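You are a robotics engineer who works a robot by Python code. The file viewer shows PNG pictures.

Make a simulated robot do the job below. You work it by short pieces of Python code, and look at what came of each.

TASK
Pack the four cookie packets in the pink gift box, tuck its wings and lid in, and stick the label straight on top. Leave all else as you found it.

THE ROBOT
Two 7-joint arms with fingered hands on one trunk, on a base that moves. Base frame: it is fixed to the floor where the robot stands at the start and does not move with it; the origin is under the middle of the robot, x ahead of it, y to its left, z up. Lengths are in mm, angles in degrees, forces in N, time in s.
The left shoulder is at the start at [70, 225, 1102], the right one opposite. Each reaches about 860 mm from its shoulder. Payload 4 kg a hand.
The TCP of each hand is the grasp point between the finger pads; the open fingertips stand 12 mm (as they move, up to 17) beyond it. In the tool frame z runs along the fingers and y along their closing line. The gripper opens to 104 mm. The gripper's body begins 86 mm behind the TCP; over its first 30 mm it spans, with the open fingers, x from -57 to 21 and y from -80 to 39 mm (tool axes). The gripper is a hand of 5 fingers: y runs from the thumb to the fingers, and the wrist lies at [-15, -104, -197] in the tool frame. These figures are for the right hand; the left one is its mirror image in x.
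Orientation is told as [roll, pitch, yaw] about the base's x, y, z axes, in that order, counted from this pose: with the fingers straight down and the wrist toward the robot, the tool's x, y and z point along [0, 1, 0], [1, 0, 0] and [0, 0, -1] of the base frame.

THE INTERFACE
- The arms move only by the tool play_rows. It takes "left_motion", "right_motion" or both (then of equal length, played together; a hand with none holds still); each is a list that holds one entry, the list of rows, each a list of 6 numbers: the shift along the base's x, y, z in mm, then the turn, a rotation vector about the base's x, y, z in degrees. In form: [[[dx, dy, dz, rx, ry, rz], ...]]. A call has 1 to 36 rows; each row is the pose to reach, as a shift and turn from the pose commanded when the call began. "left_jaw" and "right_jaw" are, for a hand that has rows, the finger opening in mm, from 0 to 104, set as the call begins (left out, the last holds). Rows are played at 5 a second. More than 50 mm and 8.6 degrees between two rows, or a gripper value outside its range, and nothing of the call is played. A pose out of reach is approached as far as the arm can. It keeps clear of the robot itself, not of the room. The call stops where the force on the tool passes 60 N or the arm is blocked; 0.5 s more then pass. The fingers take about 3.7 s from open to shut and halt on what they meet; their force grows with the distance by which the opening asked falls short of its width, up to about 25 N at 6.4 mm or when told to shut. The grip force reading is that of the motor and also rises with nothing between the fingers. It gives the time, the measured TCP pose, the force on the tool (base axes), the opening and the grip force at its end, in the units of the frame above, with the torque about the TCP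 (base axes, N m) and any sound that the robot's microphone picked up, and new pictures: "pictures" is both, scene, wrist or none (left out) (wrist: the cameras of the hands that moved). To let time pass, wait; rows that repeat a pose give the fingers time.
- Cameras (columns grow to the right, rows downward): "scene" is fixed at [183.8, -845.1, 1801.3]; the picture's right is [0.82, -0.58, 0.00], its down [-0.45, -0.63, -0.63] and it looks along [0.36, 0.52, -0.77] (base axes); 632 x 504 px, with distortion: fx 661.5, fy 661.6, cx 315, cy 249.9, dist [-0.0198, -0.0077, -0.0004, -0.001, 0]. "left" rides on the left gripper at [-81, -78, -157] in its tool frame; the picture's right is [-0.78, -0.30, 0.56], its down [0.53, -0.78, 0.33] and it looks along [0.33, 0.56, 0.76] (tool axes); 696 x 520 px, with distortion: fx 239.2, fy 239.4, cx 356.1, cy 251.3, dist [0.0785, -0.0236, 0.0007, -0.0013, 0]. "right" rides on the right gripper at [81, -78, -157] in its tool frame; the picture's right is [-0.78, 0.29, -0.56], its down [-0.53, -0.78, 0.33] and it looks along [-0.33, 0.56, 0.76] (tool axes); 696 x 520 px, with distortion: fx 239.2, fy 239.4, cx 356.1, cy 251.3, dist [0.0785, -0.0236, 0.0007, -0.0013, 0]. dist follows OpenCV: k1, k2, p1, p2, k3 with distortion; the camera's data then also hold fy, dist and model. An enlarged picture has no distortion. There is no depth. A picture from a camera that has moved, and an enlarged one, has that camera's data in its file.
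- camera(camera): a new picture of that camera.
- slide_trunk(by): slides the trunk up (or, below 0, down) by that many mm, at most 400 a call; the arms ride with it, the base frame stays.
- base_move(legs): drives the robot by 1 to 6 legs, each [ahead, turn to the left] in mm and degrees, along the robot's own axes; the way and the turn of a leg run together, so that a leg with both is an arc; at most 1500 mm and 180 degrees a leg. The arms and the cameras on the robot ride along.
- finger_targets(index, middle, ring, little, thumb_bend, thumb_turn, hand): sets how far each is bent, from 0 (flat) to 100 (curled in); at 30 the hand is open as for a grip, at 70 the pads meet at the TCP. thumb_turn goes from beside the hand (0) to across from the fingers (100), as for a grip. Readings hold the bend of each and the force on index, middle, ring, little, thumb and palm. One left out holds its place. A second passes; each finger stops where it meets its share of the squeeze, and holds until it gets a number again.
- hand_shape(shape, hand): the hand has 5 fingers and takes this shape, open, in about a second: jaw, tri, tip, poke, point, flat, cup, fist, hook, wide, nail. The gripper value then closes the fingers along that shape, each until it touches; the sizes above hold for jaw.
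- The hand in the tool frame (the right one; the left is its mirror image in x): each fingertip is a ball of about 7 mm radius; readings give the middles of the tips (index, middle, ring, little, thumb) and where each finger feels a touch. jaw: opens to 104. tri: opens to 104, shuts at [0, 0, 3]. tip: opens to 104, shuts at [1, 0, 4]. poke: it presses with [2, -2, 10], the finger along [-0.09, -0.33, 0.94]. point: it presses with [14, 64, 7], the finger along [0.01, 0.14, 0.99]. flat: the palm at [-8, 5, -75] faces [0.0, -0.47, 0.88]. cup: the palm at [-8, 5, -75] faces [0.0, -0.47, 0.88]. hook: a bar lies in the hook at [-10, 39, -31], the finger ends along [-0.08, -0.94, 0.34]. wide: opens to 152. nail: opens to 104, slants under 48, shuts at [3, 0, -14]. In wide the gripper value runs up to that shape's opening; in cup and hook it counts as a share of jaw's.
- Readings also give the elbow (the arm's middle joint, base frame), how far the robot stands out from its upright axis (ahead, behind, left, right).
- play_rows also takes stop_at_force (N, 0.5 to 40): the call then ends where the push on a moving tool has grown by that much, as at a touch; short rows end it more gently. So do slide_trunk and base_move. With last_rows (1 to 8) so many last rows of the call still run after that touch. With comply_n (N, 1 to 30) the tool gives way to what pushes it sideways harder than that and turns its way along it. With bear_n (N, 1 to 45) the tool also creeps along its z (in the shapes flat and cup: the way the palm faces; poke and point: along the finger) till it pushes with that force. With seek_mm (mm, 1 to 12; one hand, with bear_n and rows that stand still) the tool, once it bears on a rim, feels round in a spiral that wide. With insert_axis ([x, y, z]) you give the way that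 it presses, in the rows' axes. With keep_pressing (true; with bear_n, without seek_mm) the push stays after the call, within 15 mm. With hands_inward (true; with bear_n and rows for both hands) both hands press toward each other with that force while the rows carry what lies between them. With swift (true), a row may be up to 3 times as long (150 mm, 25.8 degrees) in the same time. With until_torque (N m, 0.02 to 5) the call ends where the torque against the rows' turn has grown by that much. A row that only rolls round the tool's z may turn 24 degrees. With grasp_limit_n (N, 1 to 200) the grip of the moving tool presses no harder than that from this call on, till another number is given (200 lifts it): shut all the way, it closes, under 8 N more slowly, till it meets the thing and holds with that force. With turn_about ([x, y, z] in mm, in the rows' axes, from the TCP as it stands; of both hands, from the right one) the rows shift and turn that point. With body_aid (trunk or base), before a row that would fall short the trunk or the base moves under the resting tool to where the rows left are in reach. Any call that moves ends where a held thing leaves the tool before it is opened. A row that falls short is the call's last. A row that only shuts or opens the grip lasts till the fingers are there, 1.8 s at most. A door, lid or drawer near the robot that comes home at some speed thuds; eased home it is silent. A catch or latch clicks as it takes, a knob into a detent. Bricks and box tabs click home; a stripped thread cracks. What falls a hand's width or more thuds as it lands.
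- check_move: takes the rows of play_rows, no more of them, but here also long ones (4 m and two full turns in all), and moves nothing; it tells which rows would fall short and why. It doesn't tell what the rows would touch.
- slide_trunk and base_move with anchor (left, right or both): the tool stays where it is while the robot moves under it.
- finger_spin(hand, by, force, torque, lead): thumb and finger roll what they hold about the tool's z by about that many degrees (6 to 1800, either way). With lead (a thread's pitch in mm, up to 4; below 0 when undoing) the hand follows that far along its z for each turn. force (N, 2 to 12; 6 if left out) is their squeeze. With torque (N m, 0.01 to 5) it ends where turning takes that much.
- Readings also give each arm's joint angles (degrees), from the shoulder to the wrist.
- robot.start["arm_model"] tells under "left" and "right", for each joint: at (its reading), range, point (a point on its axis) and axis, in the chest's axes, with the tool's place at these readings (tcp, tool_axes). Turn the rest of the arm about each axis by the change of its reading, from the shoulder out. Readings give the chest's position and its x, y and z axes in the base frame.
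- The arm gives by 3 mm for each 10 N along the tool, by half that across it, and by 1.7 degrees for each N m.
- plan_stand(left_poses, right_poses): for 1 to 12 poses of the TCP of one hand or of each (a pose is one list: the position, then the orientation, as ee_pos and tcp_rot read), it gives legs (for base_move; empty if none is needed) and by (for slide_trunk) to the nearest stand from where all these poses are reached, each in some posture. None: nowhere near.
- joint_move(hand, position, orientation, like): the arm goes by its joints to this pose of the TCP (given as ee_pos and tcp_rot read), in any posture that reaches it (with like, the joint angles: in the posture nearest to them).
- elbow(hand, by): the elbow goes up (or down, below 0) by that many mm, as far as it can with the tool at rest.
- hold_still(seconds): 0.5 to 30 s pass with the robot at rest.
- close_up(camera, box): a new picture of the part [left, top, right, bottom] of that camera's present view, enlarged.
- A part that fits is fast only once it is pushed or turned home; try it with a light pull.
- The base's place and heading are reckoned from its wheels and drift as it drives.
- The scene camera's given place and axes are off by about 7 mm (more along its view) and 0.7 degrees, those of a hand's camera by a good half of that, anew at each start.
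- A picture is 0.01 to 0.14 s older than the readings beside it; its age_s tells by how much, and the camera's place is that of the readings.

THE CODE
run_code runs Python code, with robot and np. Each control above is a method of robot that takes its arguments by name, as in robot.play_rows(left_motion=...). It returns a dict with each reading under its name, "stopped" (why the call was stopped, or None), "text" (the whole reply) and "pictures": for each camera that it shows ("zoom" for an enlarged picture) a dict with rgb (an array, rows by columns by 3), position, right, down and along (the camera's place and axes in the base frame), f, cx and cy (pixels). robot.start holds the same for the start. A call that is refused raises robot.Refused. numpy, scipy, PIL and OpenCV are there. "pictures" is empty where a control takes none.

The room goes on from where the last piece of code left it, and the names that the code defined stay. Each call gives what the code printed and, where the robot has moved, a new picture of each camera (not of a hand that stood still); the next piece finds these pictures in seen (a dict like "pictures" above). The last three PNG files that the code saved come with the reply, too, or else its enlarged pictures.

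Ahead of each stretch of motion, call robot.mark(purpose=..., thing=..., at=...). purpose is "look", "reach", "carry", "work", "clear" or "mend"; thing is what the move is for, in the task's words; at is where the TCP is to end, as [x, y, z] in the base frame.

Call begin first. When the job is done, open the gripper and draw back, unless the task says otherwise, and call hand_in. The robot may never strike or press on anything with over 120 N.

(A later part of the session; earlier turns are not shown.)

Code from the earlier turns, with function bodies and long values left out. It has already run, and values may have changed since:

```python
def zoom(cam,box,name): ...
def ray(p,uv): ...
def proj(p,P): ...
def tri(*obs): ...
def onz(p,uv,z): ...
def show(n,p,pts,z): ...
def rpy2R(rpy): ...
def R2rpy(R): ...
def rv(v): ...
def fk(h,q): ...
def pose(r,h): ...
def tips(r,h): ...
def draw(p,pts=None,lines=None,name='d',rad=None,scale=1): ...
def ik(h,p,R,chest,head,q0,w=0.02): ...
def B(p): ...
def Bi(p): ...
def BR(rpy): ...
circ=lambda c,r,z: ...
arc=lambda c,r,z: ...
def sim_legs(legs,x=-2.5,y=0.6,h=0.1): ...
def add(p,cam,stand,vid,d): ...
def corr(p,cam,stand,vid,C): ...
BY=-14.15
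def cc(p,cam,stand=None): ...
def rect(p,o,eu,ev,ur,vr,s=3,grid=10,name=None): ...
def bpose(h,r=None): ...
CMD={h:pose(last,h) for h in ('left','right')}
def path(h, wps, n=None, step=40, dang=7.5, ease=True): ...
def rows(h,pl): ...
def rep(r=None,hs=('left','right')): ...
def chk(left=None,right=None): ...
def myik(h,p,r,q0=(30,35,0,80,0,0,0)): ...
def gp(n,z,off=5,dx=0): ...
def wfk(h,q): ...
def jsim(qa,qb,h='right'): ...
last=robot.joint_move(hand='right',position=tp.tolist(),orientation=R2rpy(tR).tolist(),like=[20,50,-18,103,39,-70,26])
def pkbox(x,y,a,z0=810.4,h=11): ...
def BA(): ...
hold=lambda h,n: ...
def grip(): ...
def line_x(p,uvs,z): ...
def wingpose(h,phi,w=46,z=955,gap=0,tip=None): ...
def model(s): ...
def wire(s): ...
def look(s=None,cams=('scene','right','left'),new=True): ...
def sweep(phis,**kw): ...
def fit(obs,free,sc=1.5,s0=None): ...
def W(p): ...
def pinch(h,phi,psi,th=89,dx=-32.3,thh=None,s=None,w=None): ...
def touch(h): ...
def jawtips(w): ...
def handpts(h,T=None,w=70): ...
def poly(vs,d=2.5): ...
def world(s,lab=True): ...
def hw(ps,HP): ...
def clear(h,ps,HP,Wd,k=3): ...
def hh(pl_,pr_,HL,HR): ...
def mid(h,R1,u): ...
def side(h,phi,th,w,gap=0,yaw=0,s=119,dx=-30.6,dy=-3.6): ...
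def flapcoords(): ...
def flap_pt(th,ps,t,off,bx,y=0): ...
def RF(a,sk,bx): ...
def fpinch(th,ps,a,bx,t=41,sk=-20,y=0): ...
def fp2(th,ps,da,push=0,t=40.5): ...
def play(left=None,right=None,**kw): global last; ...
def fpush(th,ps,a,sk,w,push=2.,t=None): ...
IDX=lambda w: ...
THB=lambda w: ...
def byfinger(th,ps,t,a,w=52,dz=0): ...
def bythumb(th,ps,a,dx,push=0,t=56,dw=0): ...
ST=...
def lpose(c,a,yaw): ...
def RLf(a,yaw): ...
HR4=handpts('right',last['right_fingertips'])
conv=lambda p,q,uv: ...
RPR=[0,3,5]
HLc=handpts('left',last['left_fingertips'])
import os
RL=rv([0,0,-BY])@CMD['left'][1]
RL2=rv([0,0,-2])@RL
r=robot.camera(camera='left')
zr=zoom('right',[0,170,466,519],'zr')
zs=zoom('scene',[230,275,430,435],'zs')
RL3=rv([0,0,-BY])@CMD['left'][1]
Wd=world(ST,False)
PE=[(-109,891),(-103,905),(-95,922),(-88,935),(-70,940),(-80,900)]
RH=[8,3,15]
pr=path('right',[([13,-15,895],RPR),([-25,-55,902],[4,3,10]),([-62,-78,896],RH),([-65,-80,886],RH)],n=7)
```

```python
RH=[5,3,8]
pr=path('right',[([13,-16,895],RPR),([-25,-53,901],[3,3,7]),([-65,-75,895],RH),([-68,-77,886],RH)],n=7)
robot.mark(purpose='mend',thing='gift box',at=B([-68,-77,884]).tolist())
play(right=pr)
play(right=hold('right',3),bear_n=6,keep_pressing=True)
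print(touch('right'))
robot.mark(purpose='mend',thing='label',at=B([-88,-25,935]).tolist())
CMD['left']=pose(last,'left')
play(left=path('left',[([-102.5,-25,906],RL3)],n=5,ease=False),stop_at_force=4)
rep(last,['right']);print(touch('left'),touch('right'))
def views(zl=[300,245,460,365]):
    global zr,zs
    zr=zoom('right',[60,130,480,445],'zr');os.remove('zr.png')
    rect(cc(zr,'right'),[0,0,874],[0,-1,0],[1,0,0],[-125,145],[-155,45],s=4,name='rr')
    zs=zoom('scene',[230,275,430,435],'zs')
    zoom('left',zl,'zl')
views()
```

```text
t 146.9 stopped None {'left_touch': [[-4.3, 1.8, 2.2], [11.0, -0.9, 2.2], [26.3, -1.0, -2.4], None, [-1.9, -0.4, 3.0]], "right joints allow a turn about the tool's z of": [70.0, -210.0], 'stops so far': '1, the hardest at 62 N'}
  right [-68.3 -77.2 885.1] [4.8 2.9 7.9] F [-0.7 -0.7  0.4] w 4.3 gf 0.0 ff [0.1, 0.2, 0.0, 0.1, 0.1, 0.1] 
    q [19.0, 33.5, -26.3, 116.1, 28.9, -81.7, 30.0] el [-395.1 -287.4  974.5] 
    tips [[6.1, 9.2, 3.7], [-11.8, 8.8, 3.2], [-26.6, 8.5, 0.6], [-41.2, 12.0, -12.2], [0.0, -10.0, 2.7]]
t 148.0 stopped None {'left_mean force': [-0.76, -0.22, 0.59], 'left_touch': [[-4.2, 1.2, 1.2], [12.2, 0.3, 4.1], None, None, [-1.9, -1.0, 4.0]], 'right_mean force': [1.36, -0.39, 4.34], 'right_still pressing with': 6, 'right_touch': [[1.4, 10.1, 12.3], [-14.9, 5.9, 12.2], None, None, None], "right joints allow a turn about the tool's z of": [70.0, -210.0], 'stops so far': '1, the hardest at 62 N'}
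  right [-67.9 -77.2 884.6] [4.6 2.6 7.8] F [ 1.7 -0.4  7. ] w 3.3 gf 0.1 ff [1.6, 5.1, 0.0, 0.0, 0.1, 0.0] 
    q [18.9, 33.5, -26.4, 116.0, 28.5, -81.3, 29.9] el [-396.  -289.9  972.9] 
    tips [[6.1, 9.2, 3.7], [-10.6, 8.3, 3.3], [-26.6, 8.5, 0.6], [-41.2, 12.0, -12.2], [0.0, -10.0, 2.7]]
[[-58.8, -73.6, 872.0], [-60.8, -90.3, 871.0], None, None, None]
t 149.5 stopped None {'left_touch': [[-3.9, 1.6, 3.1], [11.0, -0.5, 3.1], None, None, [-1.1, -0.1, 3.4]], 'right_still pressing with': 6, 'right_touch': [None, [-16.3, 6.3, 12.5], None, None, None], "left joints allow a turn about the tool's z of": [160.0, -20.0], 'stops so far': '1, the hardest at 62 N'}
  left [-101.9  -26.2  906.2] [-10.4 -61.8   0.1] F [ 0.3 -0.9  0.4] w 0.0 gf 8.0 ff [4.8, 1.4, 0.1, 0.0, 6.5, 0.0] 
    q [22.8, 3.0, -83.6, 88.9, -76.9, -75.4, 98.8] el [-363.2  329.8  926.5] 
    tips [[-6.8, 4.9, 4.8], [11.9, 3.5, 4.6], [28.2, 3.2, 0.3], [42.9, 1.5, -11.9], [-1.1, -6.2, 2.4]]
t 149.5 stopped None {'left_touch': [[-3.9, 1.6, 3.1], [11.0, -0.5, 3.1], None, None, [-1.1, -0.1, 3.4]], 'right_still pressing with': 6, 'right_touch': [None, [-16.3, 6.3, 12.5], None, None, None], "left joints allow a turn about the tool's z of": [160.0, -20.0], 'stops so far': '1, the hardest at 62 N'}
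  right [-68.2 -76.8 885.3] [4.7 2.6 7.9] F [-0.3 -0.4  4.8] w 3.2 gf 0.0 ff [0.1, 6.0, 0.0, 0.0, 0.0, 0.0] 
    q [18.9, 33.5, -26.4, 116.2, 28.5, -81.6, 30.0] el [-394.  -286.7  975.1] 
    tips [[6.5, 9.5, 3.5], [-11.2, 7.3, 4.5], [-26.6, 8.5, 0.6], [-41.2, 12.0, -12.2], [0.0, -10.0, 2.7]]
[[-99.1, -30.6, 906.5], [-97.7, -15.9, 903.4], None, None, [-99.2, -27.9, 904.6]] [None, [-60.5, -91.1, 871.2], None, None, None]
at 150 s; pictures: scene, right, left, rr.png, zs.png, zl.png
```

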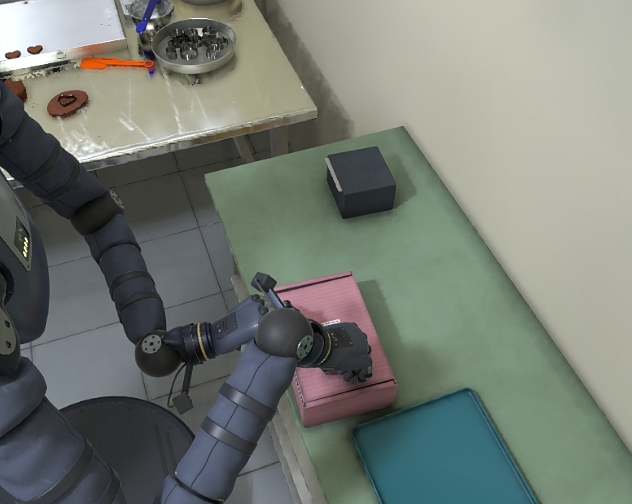

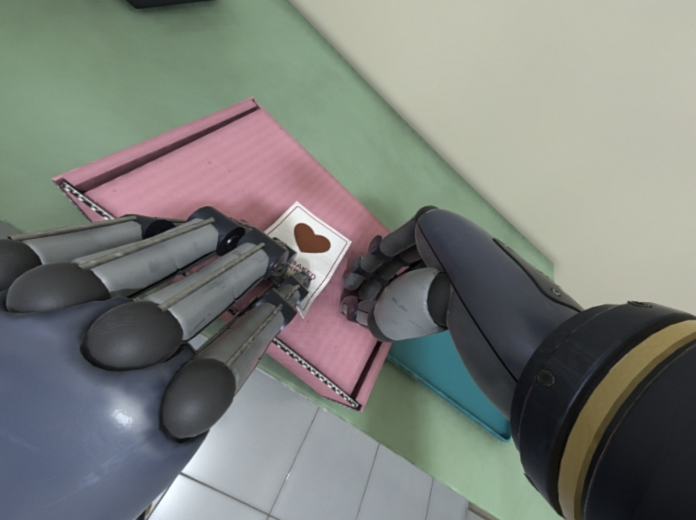

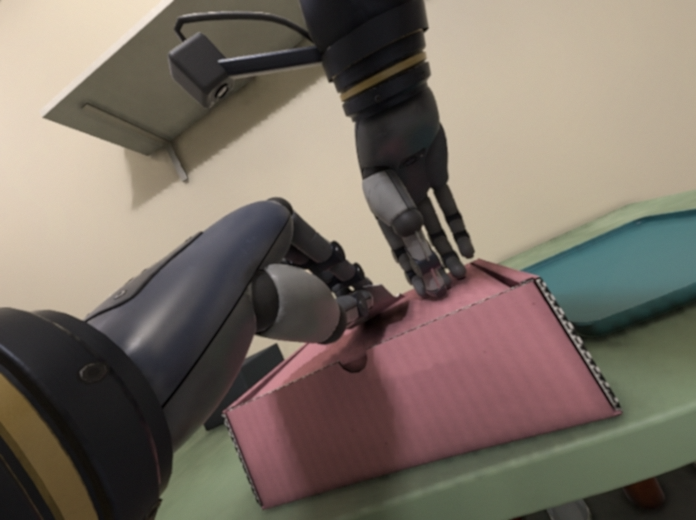

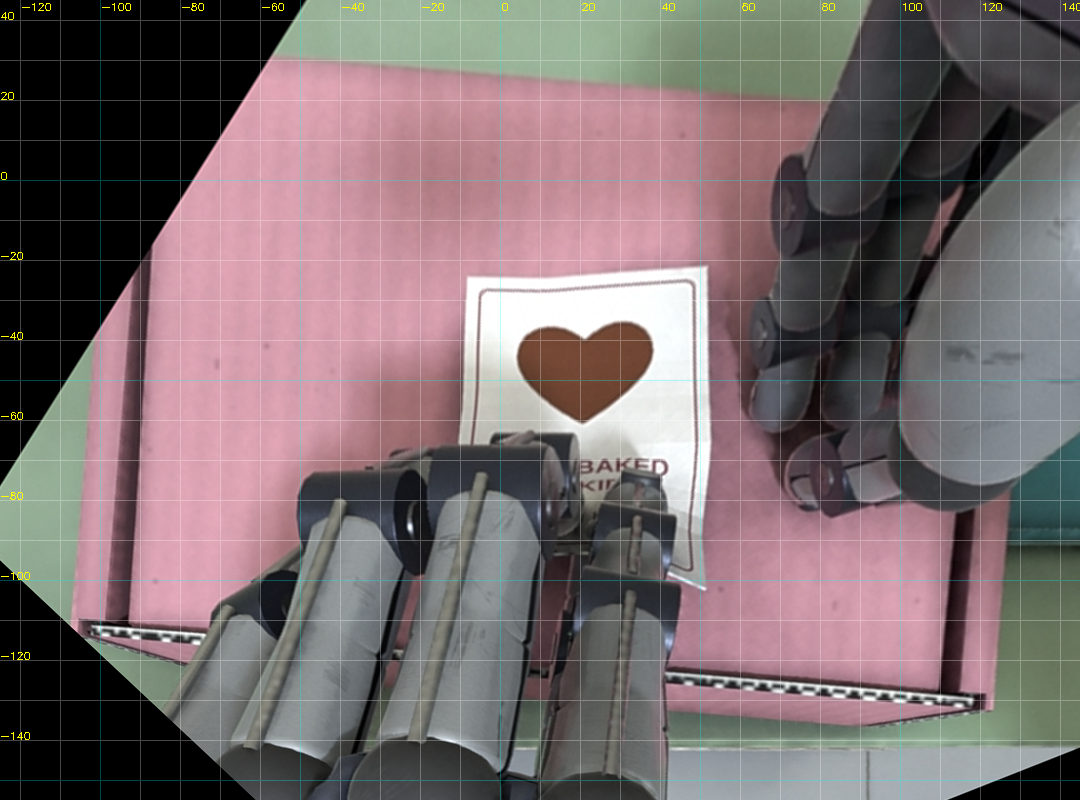

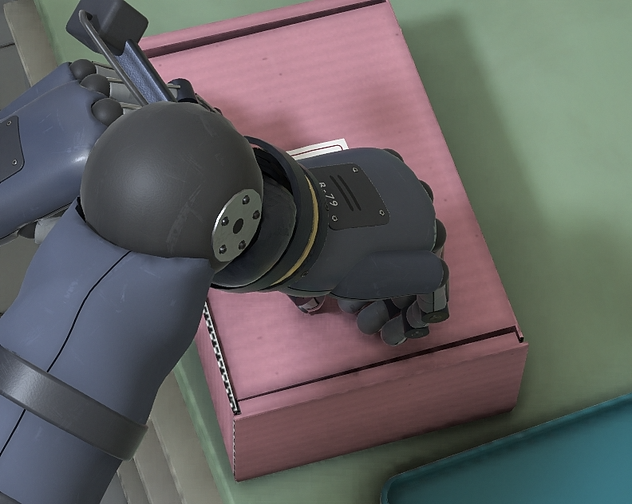

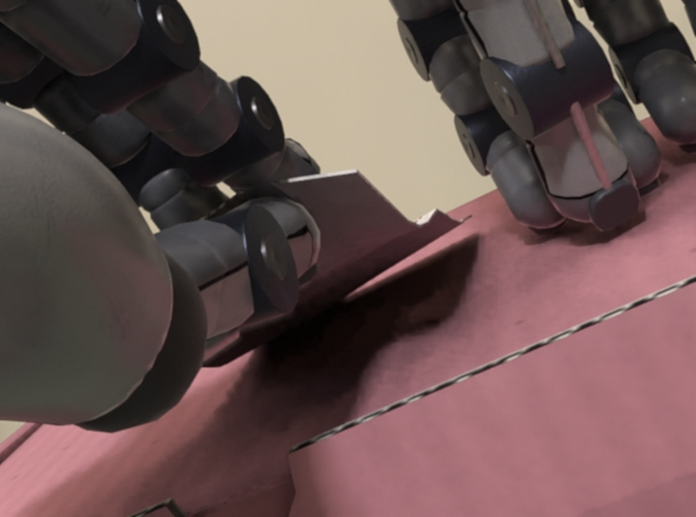

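```python
zr=zoom('right',[220,190,400,325],'zr')
zs=zoom('scene',[300,300,370,356],'zs')
zl=zoom('left',[335,270,425,337],'zl')
```

```text
at 150 s; pictures: zr.png, zs.png, zl.png
```

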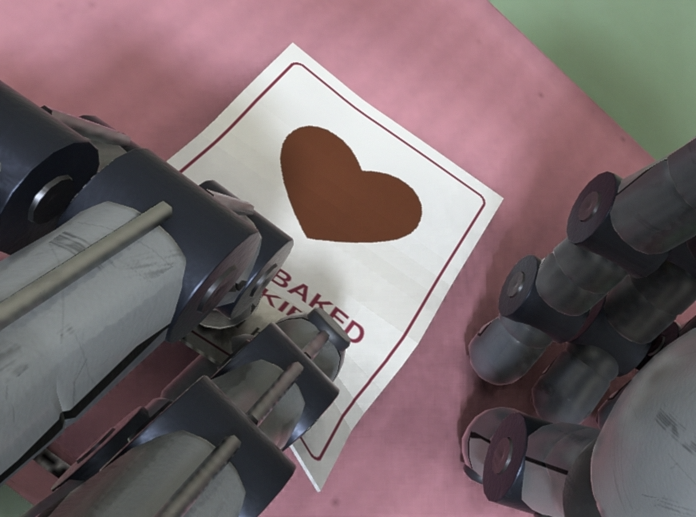

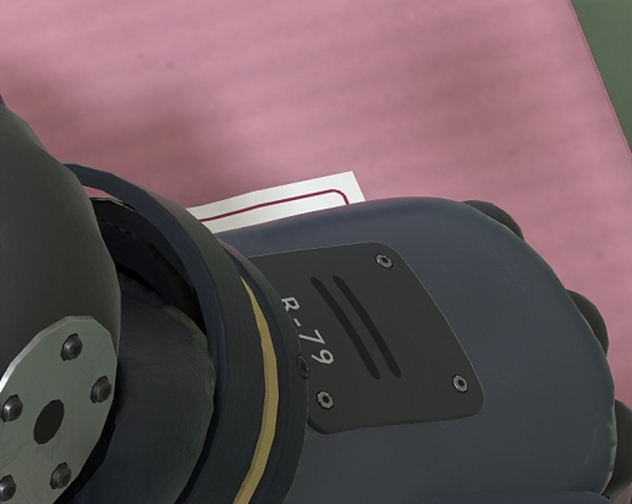

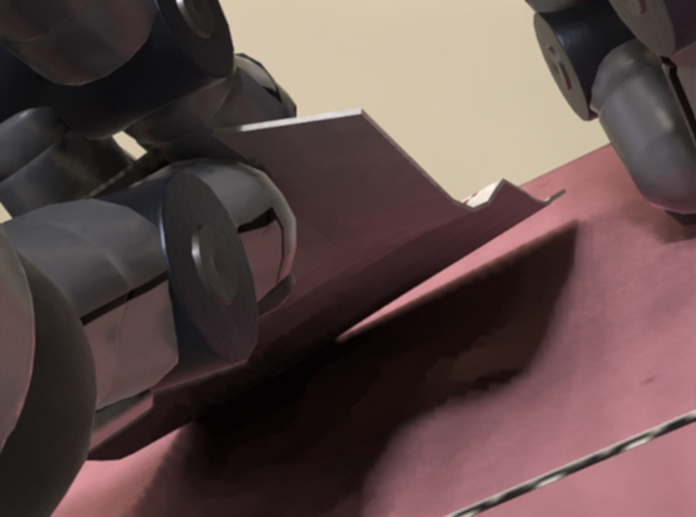

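```python
R_,S_,L_=cc(zr,'right'),cc(zs,'scene'),cc(zl,'left')
def T(*o):
    X,e=tri(*o);return Bi(X).round(1),e
print('FL',T((R_,(293,43)),(S_,(353,171))))
print('FR',T((R_,(504,198)),(L_,(565,192))))
print('NR',T((R_,(319,492)),(L_,(361,111))))
print('FL on z',[Bi(onz(R_,(293,43),z)).round(1) for z in (873,875,877)])
zs2=zoom('scene',[250,260,450,430],'zs2')
rect(cc(zs2,'scene'),[0,0,874],[0,-1,0],[1,0,0],[-125,145],[-155,45],s=4,name='rs')
zr2=zoom('right',[30,80,480,420],'zr2');os.remove('zr2.png')
rect(cc(zr2,'right'),[0,0,874],[0,-1,0],[1,0,0],[-125,145],[-155,45],s=4,name='rr')
```

```text
FL (array([-23.4,   7.7, 871.8]), [0.7, 0.7])
FR (array([-22.5, -53.1, 876.1]), [1.5, 1.5])
NR (array([-109.8,  -47.1,  903.9]), [1.5, 1.5])
FL on z [array([-23.6,   8. , 873. ]), array([-25. ,   7.7, 875. ]), array([-26.4,   7.4, 877. ])]
at 150 s; pictures: zs2.png, rs.png, rr.png
```

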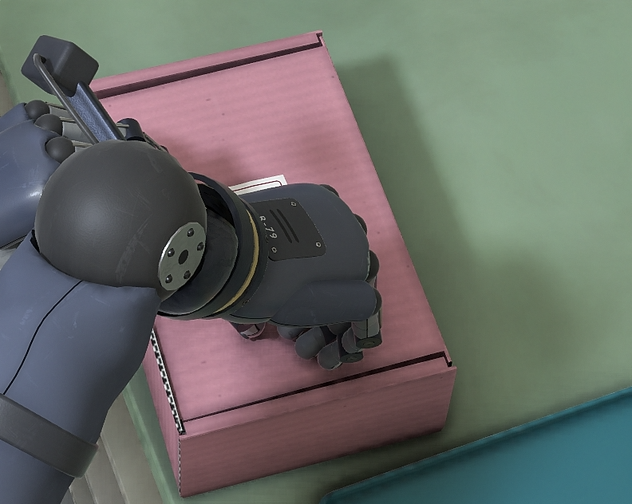

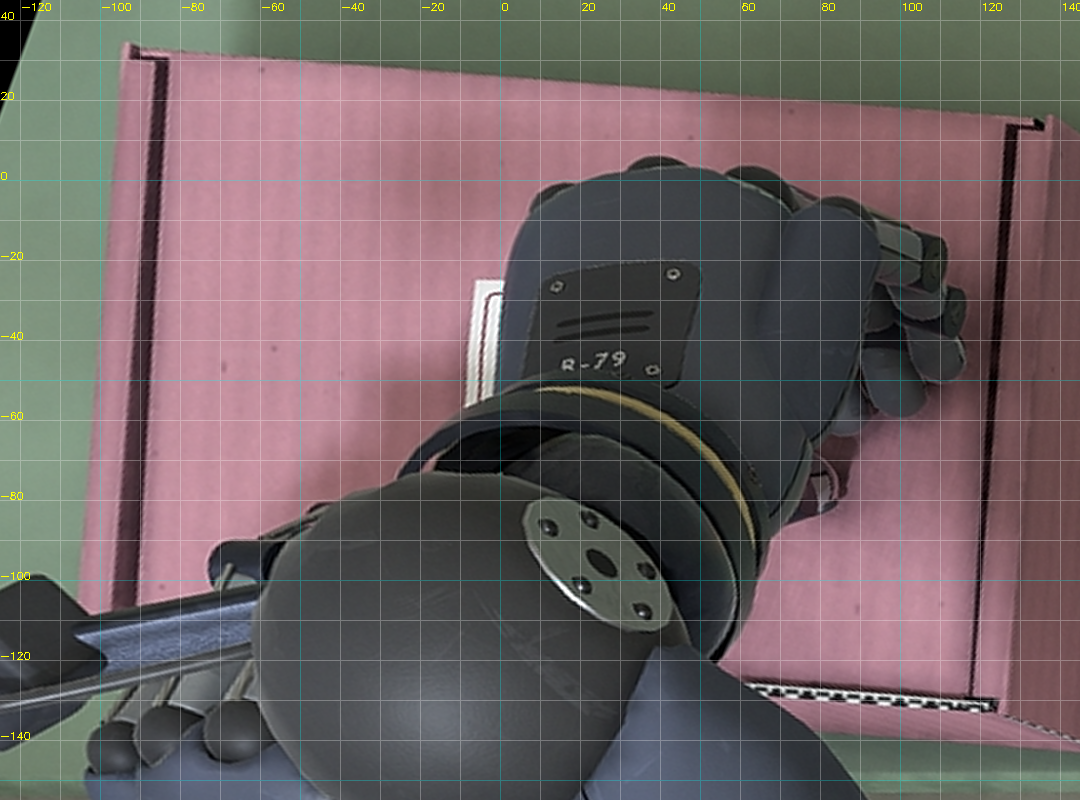

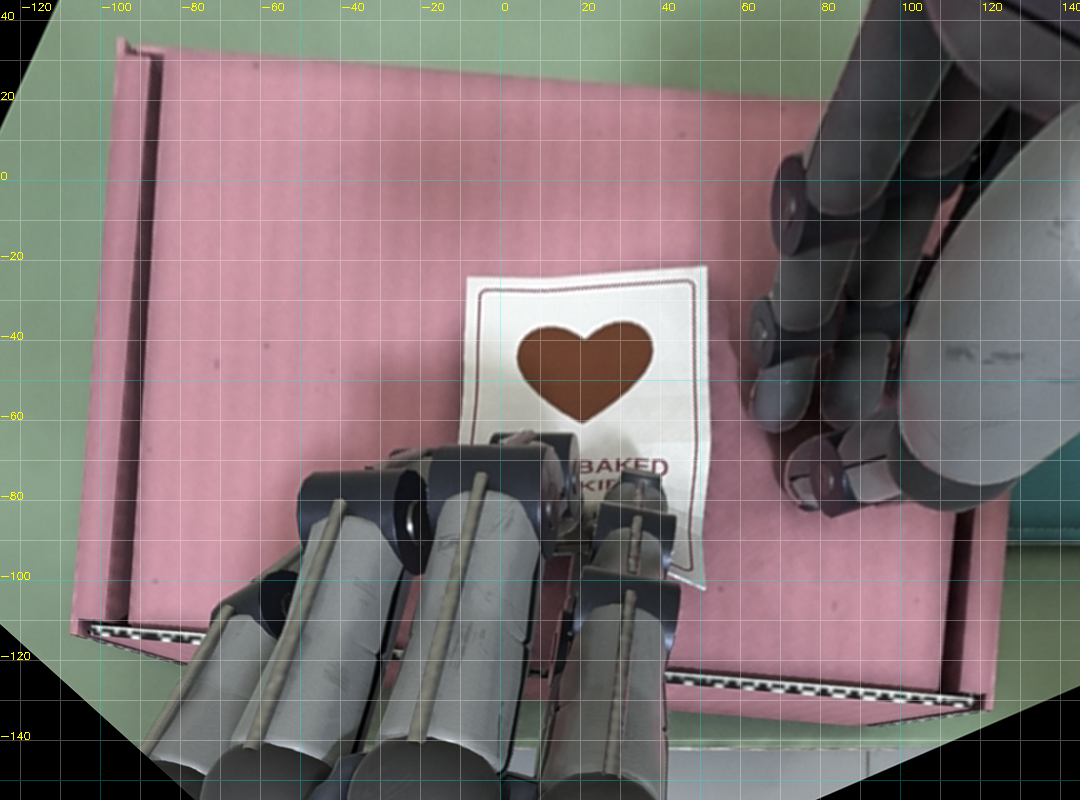

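```python
ST.update(dx=-48.7,dy=-14.3,yaw=-4.7);Wd=world(ST,False)
CMD['right']=pose(last,'right')
RL4=rv([3.8,0,-4.1])@RL3
print(Bi(CMD['left'][0]))
pl=path('left',[([-101,-24.5,913],RL3),([-85,-18,912],RL4),([-83,-17.3,899],RL4)],n=8)
RP2=[0,3,2]
pr=path('right',[([-66,-77,897],RH),([-32,-60,905],[3,3,6]),([-16,-16,903],RP2)],n=8)
for a,b in zip(pl,pr): print(hh(a,b,HLc,HR4),clear('left',a,HLc,Wd,1),clear('right',b,HR4,Wd,1))
robot.mark(purpose='mend',thing='label',at=B([-83,-18,899]).tolist())
play(left=pl,right=pr)
print(touch('left'),touch('right'))
views()
```

```text
[-102.5  -25.   906. ]
(34, 'index3', 'th2') [(17.1, 'front', 'th2')] [(7.5, 'lid', 'middle3')]
(33, 'index3', 'th2') [(19.1, 'front', 'th2')] [(12.6, 'lid', 'middle3')]
(33, 'index3', 'th2') [(19.9, 'front', 'th2')] [(16.0, 'lid', 'middle3')]
(34, 'index3', 'th2') [(20.7, 'front', 'th2')] [(17.4, 'lid', 'middle3')]
(32, 'index3', 'th2') [(20.5, 'lid', 'th2')] [(17.3, 'lid', 'middle3')]
(29, 'middle2', 'th1') [(19.0, 'lid', 'th2')] [(17.1, 'lid', 'middle3')]
(25, 'middle2', 'th2') [(12.8, 'lid', 'th2')] [(16.4, 'lid', 'middle3')]
(24, 'middle2', 'th2') [(7.2, 'lid', 'th2')] [(15.6, 'lid', 'middle3')]
t 151.6 stopped None {'left_touch': [[-3.6, 0.8, 2.6], [10.3, -1.6, 3.2], None, None, [-1.1, -0.3, 2.4]], "left joints allow a turn about the tool's z of": [150.0, -40.0], "right joints allow a turn about the tool's z of": [50.0, -200.0], 'stops so far': '1, the hardest at 62 N'}
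  left [-81.8 -15.2 898.6] [ -2.7 -61.8 -10.6] F [ 0.1 -0.4 -0.4] w 0.0 gf 8.7 ff [5.2, 1.5, 0.0, 0.0, 6.6, 0.0] 
    q [26.0, 6.6, -84.1, 89.3, -74.2, -70.5, 98.7] el [-346.2  351.6  939.9] 
    tips [[-6.8, 4.9, 4.8], [11.6, 3.7, 5.1], [28.2, 3.2, 0.3], [42.9, 1.5, -11.9], [-1.1, -6.2, 2.4]]
  right [-17.2 -16.2 897.6] [0.3 3.5 2. ] F [-0.3 -0.1 -0.8] w 3.9 gf 0.2 ff [0.0, 0.1, 0.1, 0.0, 0.1, 0.0] 
    q [31.5, 20.5, -35.7, 105.3, 16.9, -90.1, 36.0] el [-326.4 -222.7  975.6] 
    tips [[6.5, 9.5, 3.5], [-11.0, 9.6, 3.8], [-26.6, 8.5, 0.6], [-41.2, 12.0, -12.2], [0.0, -10.0, 2.7]]
[[-80.0, -19.4, 898.2], [-77.5, -5.7, 895.5], None, None, [-80.1, -16.8, 897.2]] []
at 152 s; pictures: scene, right, left, rr.png, zs.png, zl.png
```

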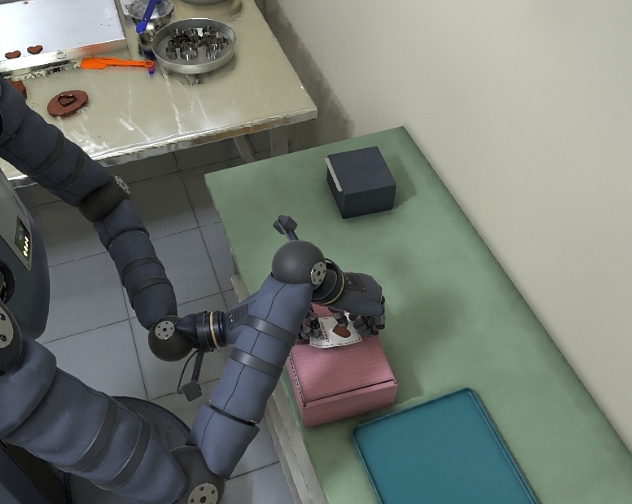

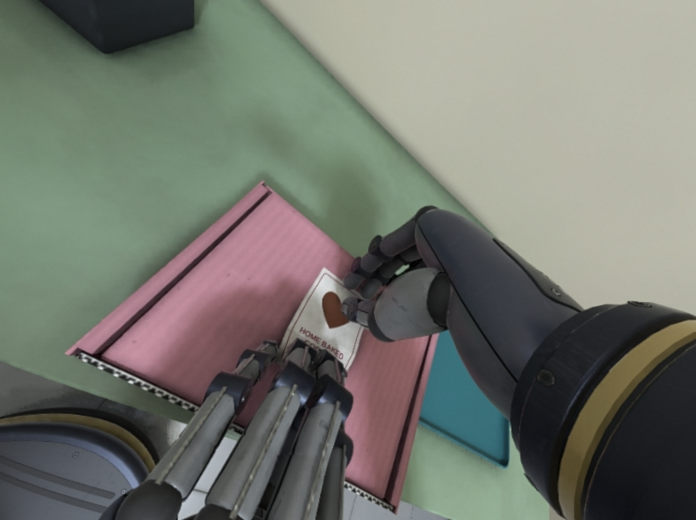

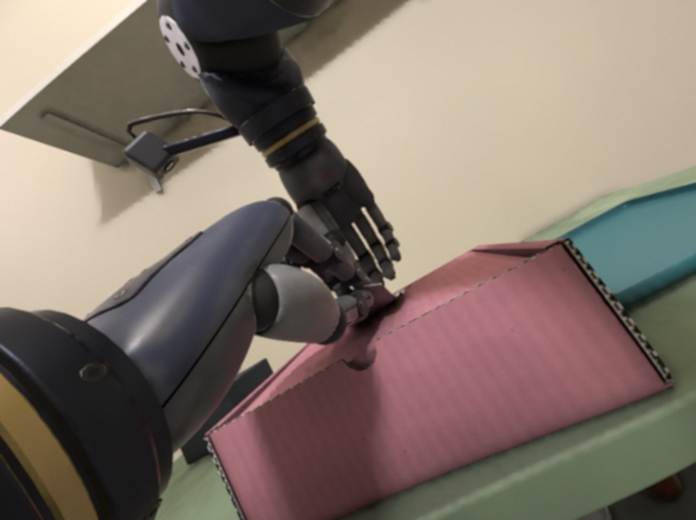

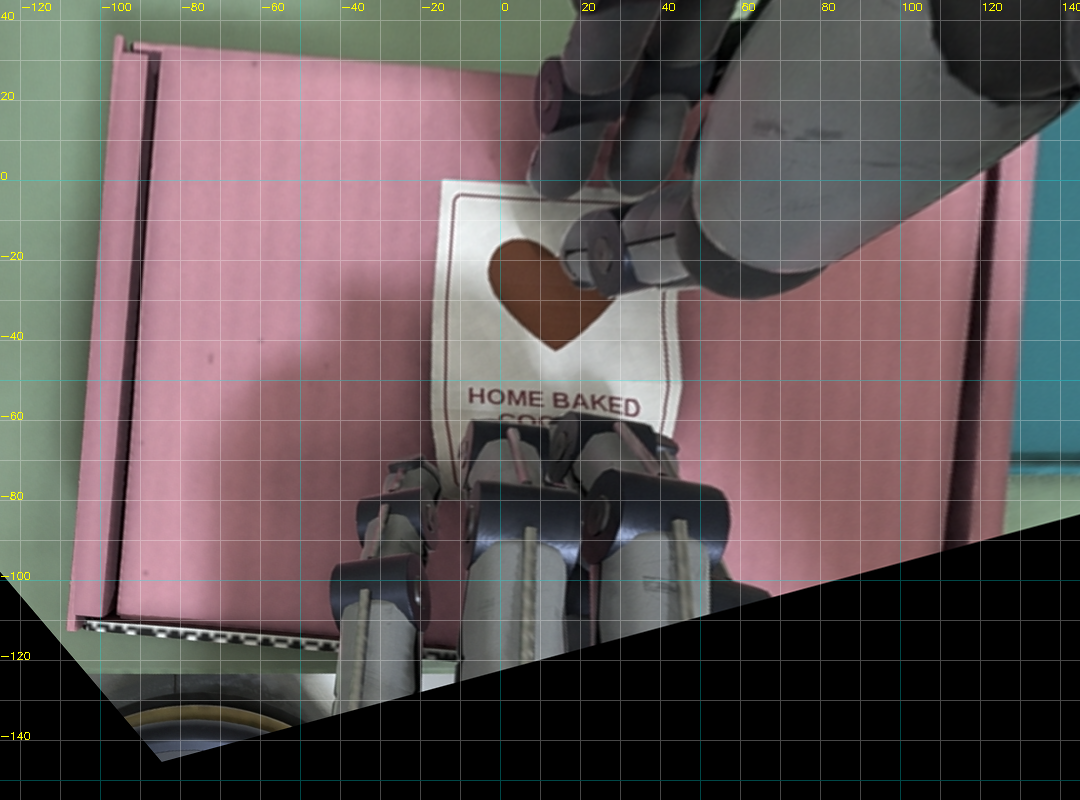

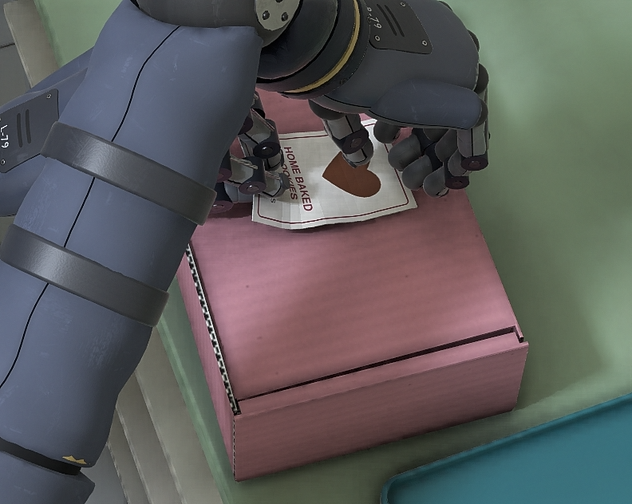

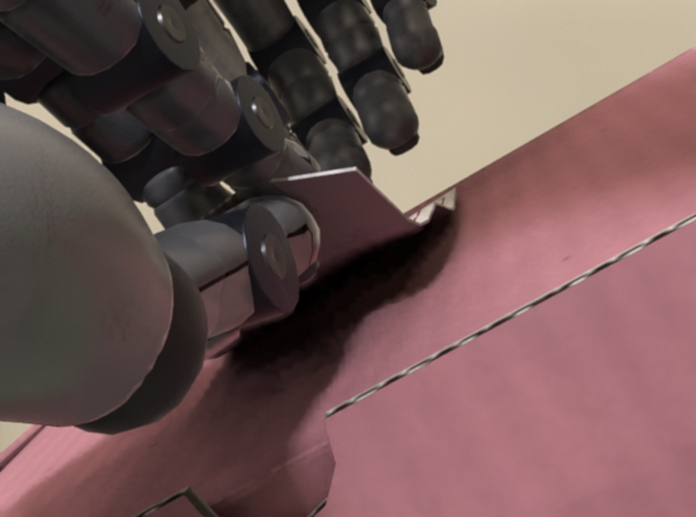

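```python
CMD['right']=pose(last,'right')
zr2=zoom('right',[265,255,395,352],'zr2');os.remove('zr2.png')
rect(cc(zr2,'right'),[0,0,874],[0,-1,0],[1,0,0],[-35,60],[-65,35],s=9,name='rr2')
zs2=zoom('scene',[280,300,410,404],'zs2');os.remove('zs2.png')
rect(cc(zs2,'scene'),[0,0,874],[0,-1,0],[1,0,0],[-30,140],[-135,40],s=5,name='rs2')
```

```text
at 152 s; pictures: rr2.png, rs2.png
```

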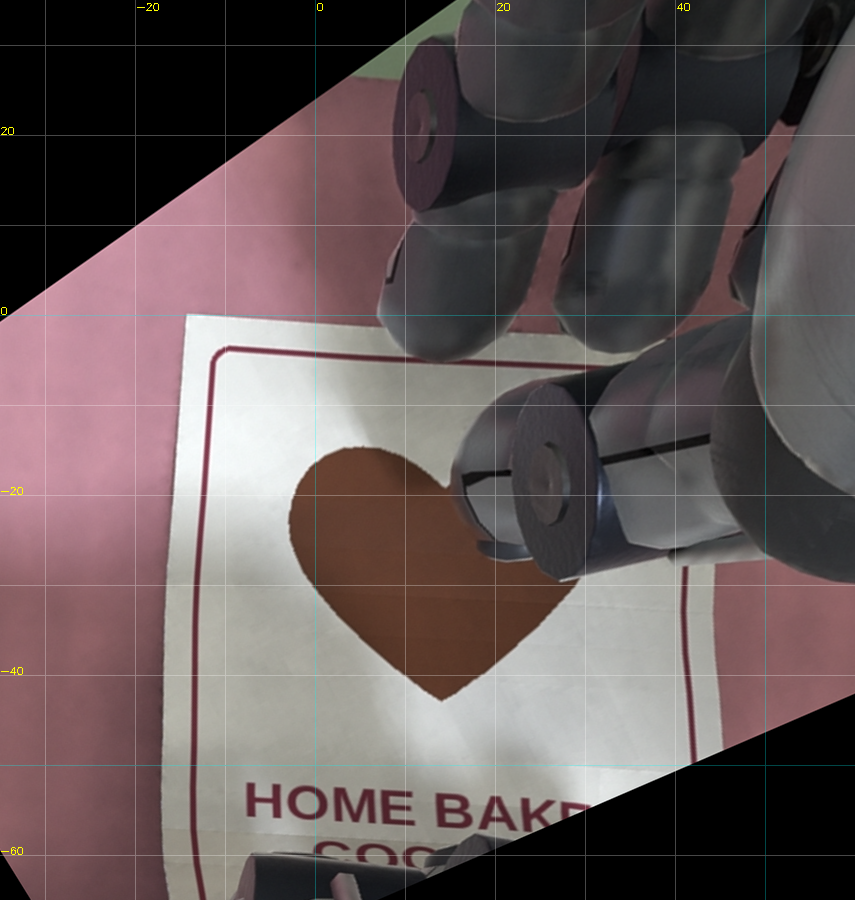

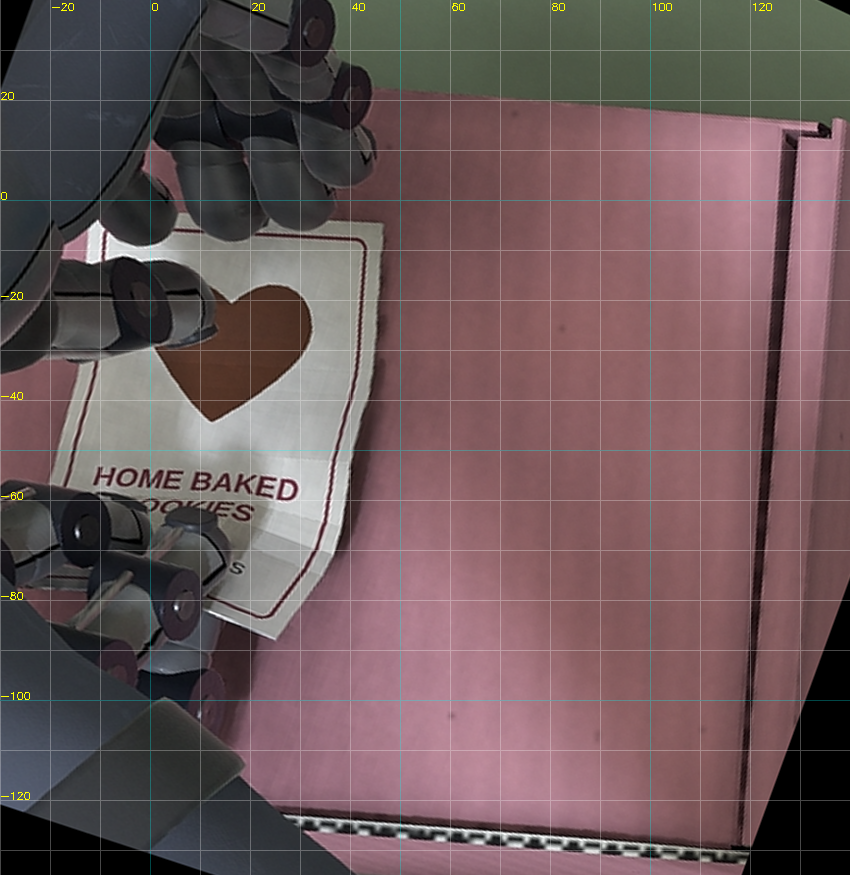

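```python
robot.mark(purpose='work',thing='label',at=B([-20,-13,884]).tolist())
pr=path('right',[([-19.5,-13,892],RP2)],n=2,ease=False);pr+= [pr[-1]]*4
play(right=pr,bear_n=9,keep_pressing=True)
rep(last,['left']);print(touch('right'))
if last['right_wrist_force'][2]>5:
    robot.mark(purpose='clear',thing='label',at=B([-110,-15,902]).tolist())
    last=robot.finger_targets(index=52,middle=52,ring=52,little=52,hand='left');rep(last)
    print(touch('left'),touch('right'))
views()
```

```text
t 153.0 stopped None {'left_mean force': [0.19, -0.15, -0.01], 'left_touch': [[-3.8, 1.2, 3.6], [9.8, -1.4, 3.3], None, None, [-0.7, -0.3, 3.2]], 'right_mean force': [1.14, -0.2, 6.63], 'right_still pressing with': 9, 'right_touch': [[9.1, 7.7, 10.7], [-12.2, 5.9, 11.2], None, None, None], "right joints allow a turn about the tool's z of": [60.0, -200.0], 'stops so far': '1, the hardest at 62 N'}
  right [-17.5 -11.4 884.2] [0.1 2.3 2.1] F [1.  0.8 9. ] w 4.2 gf 0.1 ff [6.9, 2.1, 0.0, 0.0, 0.0, 0.1] 
    q [29.9, 20.3, -36.8, 104.9, 14.6, -87.5, 36.7] el [-330.9 -216.7  971.7] 
    tips [[6.1, 8.4, 2.5], [-10.3, 8.0, 2.4], [-26.6, 8.5, 0.6], [-41.2, 12.0, -12.2], [0.0, -10.0, 2.7]]
t 153.0 stopped None {'left_mean force': [0.19, -0.15, -0.01], 'left_touch': [[-3.8, 1.2, 3.6], [9.8, -1.4, 3.3], None, None, [-0.7, -0.3, 3.2]], 'right_mean force': [1.14, -0.2, 6.63], 'right_still pressing with': 9, 'right_touch': [[9.1, 7.7, 10.7], [-12.2, 5.9, 11.2], None, None, None], "right joints allow a turn about the tool's z of": [60.0, -200.0], 'stops so far': '1, the hardest at 62 N'}
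  left [-82.2 -15.2 899. ] [ -2.7 -61.8 -10.6] F [ 1.  -0.  -0.6] w 0.0 gf 7.6 ff [4.9, 1.8, 0.1, 0.0, 6.6, 0.0] 
    q [26.0, 6.6, -84.1, 89.3, -74.2, -70.5, 98.7] el [-346.2  351.6  939.9] 
    tips [[-6.8, 4.9, 4.8], [11.1, 4.9, 4.7], [28.2, 3.2, 0.3], [42.9, 1.5, -11.9], [-1.4, -6.3, 2.3]]
[[-10.5, -2.0, 873.2], [-11.6, -23.4, 872.8], None, None, None]
t 155.0 stopped None {'left_mean force': [0.2, 0.33, -0.01], 'left_touch': [None, None, None, None, [-0.8, 1.0, 4.5]], 'right_mean force': [0.45, -0.81, 9.68], 'right_still pressing with': 9, 'right_touch': [[9.3, 10.5, 12.0], [-8.8, 7.2, 12.1], None, None, None], 'stops so far': '1, the hardest at 62 N'}
  left [-82.2 -15.1 898.4] [ -2.7 -61.8 -10.6] F [-0.1  0.9  0.3] w 8.5 gf 0.5 ff [0.0, 0.1, 0.0, 0.1, 0.9, 0.0] 
    q [26.0, 6.6, -84.1, 89.1, -74.2, -70.5, 98.8] el [-346.2  351.6  939.9] 
    tips [[-6.0, 17.0, 7.2], [11.1, 20.0, 5.1], [27.2, 20.1, 0.1], [43.6, 18.9, -11.7], [-1.4, -6.3, 2.3]]
  right [-17.7 -12.  884.7] [-0.1  2.3  2.1] F [ 0.8 -0.9  9.1] w 4.2 gf 0.1 ff [3.0, 6.4, 0.1, 0.1, 0.0, 0.0] 
    q [30.0, 20.4, -36.8, 105.0, 14.6, -87.7, 36.6] el [-331.3 -221.1  972.1] 
    tips [[6.7, 9.1, 4.2], [-11.1, 9.0, 3.4], [-26.6, 8.5, 0.6], [-41.2, 12.0, -12.2], [0.0, -10.0, 2.7]]
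[None, None, None, None, [-78.1, -17.0, 897.2]] [[-8.1, -2.3, 872.3], [-10.7, -20.5, 872.3], None, None, None]
at 155 s; pictures: scene, right, left, rr.png, zs.png, zl.png
```

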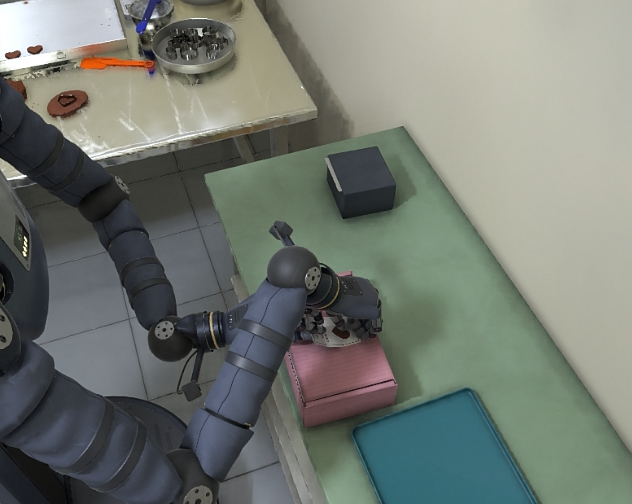

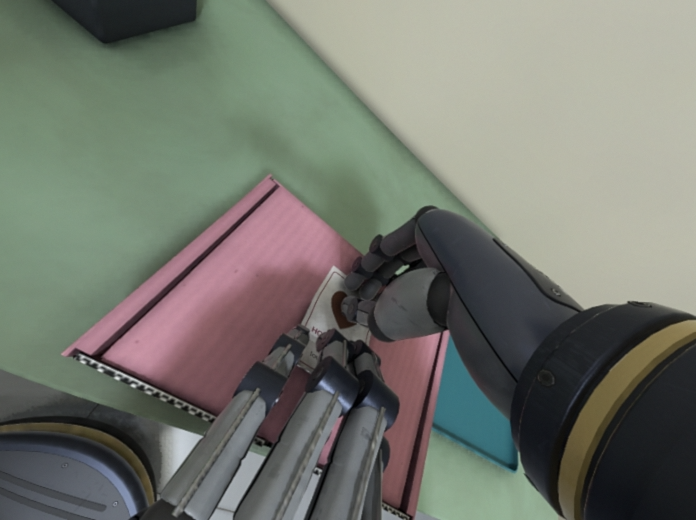

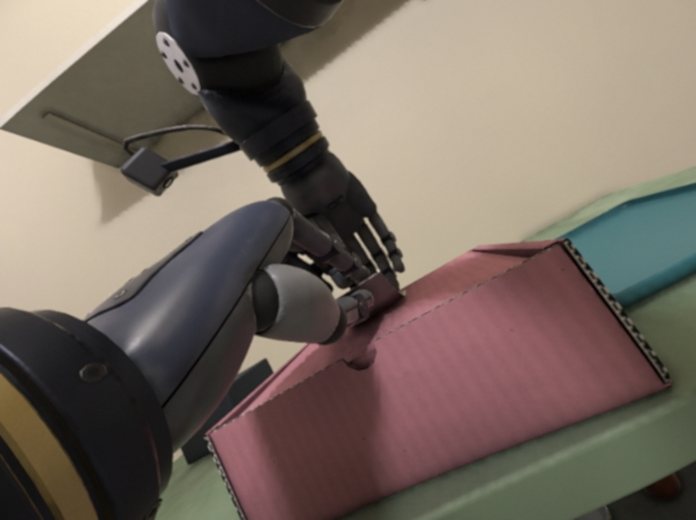

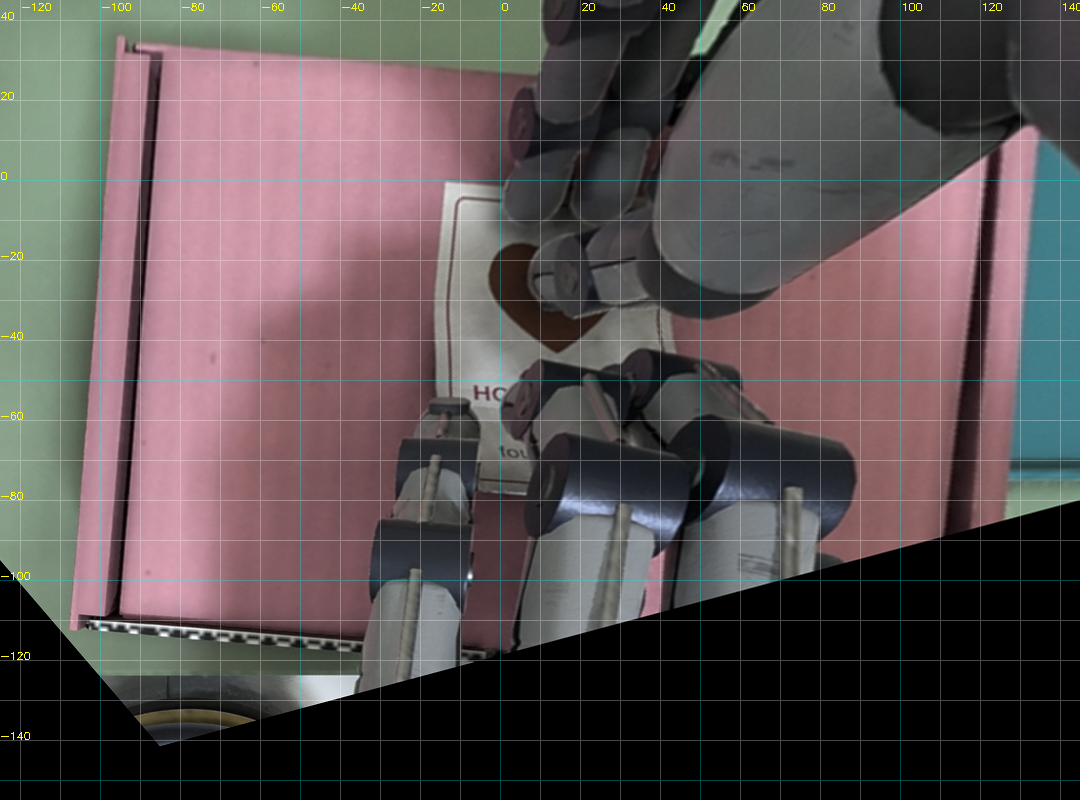

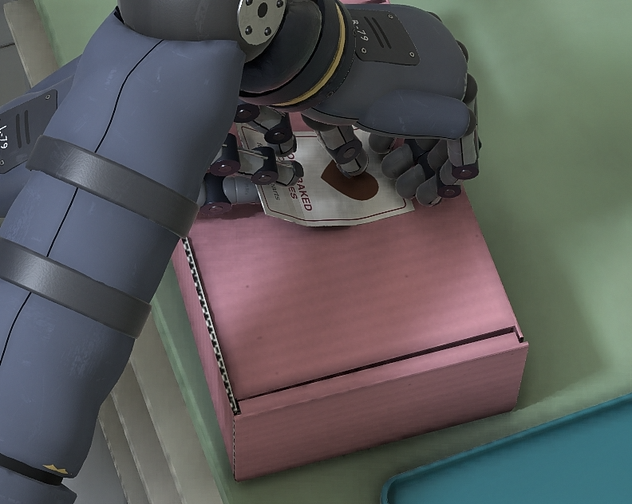

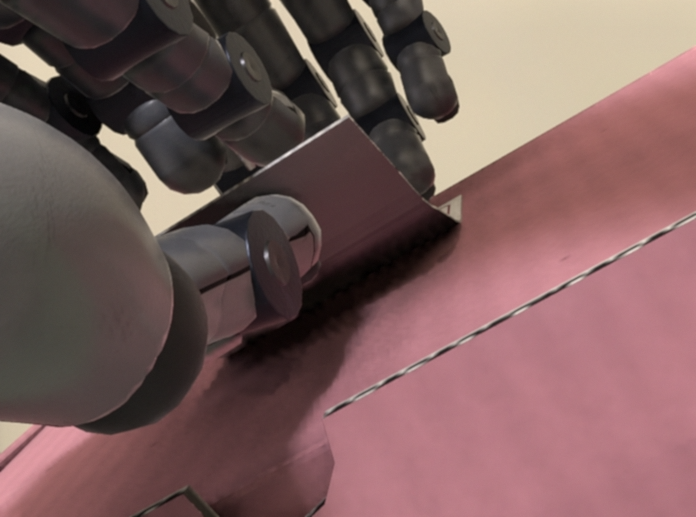

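```python
CMD['left']=pose(last,'left')
play(left=path('left',[([-114,-13,898],RL4)],n=6,ease=False),stop_at_force=5)
rep(last,['right']);print(touch('left'),touch('right'))
views()
```

```text
t 156.4 stopped stopped in row 4 (left hand): the force on the tool changed by as much as was asked; the commanded pose now lies on the row's line, as far along as the tool got {'left_touch': [None, None, None, None, [-1.1, 1.1, 4.0]], 'right_still pressing with': 9, 'right_touch': [[8.6, 8.9, 12.1], [-6.7, 6.5, 12.1], None, None, None], "left joints allow a turn about the tool's z of": [150.0, -40.0], 'stops so far': '1, the hardest at 62 N', 'stopped in row 4 (left hand)': "the force on the tool changed by as much as was asked; the commanded pose now lies on the row's line, as far along as the tool got"}
  left [-94.9 -15.4 897.8] [ -2.5 -61.4 -11.3] F [0.5 0.6 0.8] w 11.2 gf 0.5 ff [0.0, 0.1, 0.1, 0.0, 1.0, 0.0] 
    q [24.9, 7.3, -84.3, 90.9, -74.5, -70.6, 97.7] el [-353.5  357.4  937.8] 
    tips [[-6.3, 19.5, 6.6], [11.1, 29.5, 4.3], [27.0, 30.7, 0.3], [42.5, 32.9, -12.7], [-0.8, -5.9, 2.3]]
t 156.4 stopped stopped in row 4 (left hand): the force on the tool changed by as much as was asked; the commanded pose now lies on the row's line, as far along as the tool got {'left_touch': [None, None, None, None, [-1.1, 1.1, 4.0]], 'right_still pressing with': 9, 'right_touch': [[8.6, 8.9, 12.1], [-6.7, 6.5, 12.1], None, None, None], "left joints allow a turn about the tool's z of": [150.0, -40.0], 'stops so far': '1, the hardest at 62 N', 'stopped in row 4 (left hand)': "the force on the tool changed by as much as was asked; the commanded pose now lies on the row's line, as far along as the tool got"}
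  right [-18.7 -11.4 885.6] [0.1 2.4 2.1] F [-2.4 -0.1  9.6] w 2.7 gf 0.0 ff [6.6, 3.0, 0.0, 0.0, 0.0, 0.0] 
    q [29.9, 20.4, -36.7, 105.1, 14.8, -87.8, 36.6] el [-333.3 -218.2  969.4] 
    tips [[5.9, 8.4, 4.0], [-11.1, 9.0, 3.4], [-26.6, 8.5, 0.6], [-41.2, 12.0, -12.2], [0.0, -10.0, 2.7]]
[None, None, None, None, [-91.3, -17.4, 896.9]] [[-10.6, -2.5, 873.2], [-12.5, -17.9, 873.2], None, None, None]
at 156 s; pictures: scene, left, rr.png, zs.png, zl.png
```

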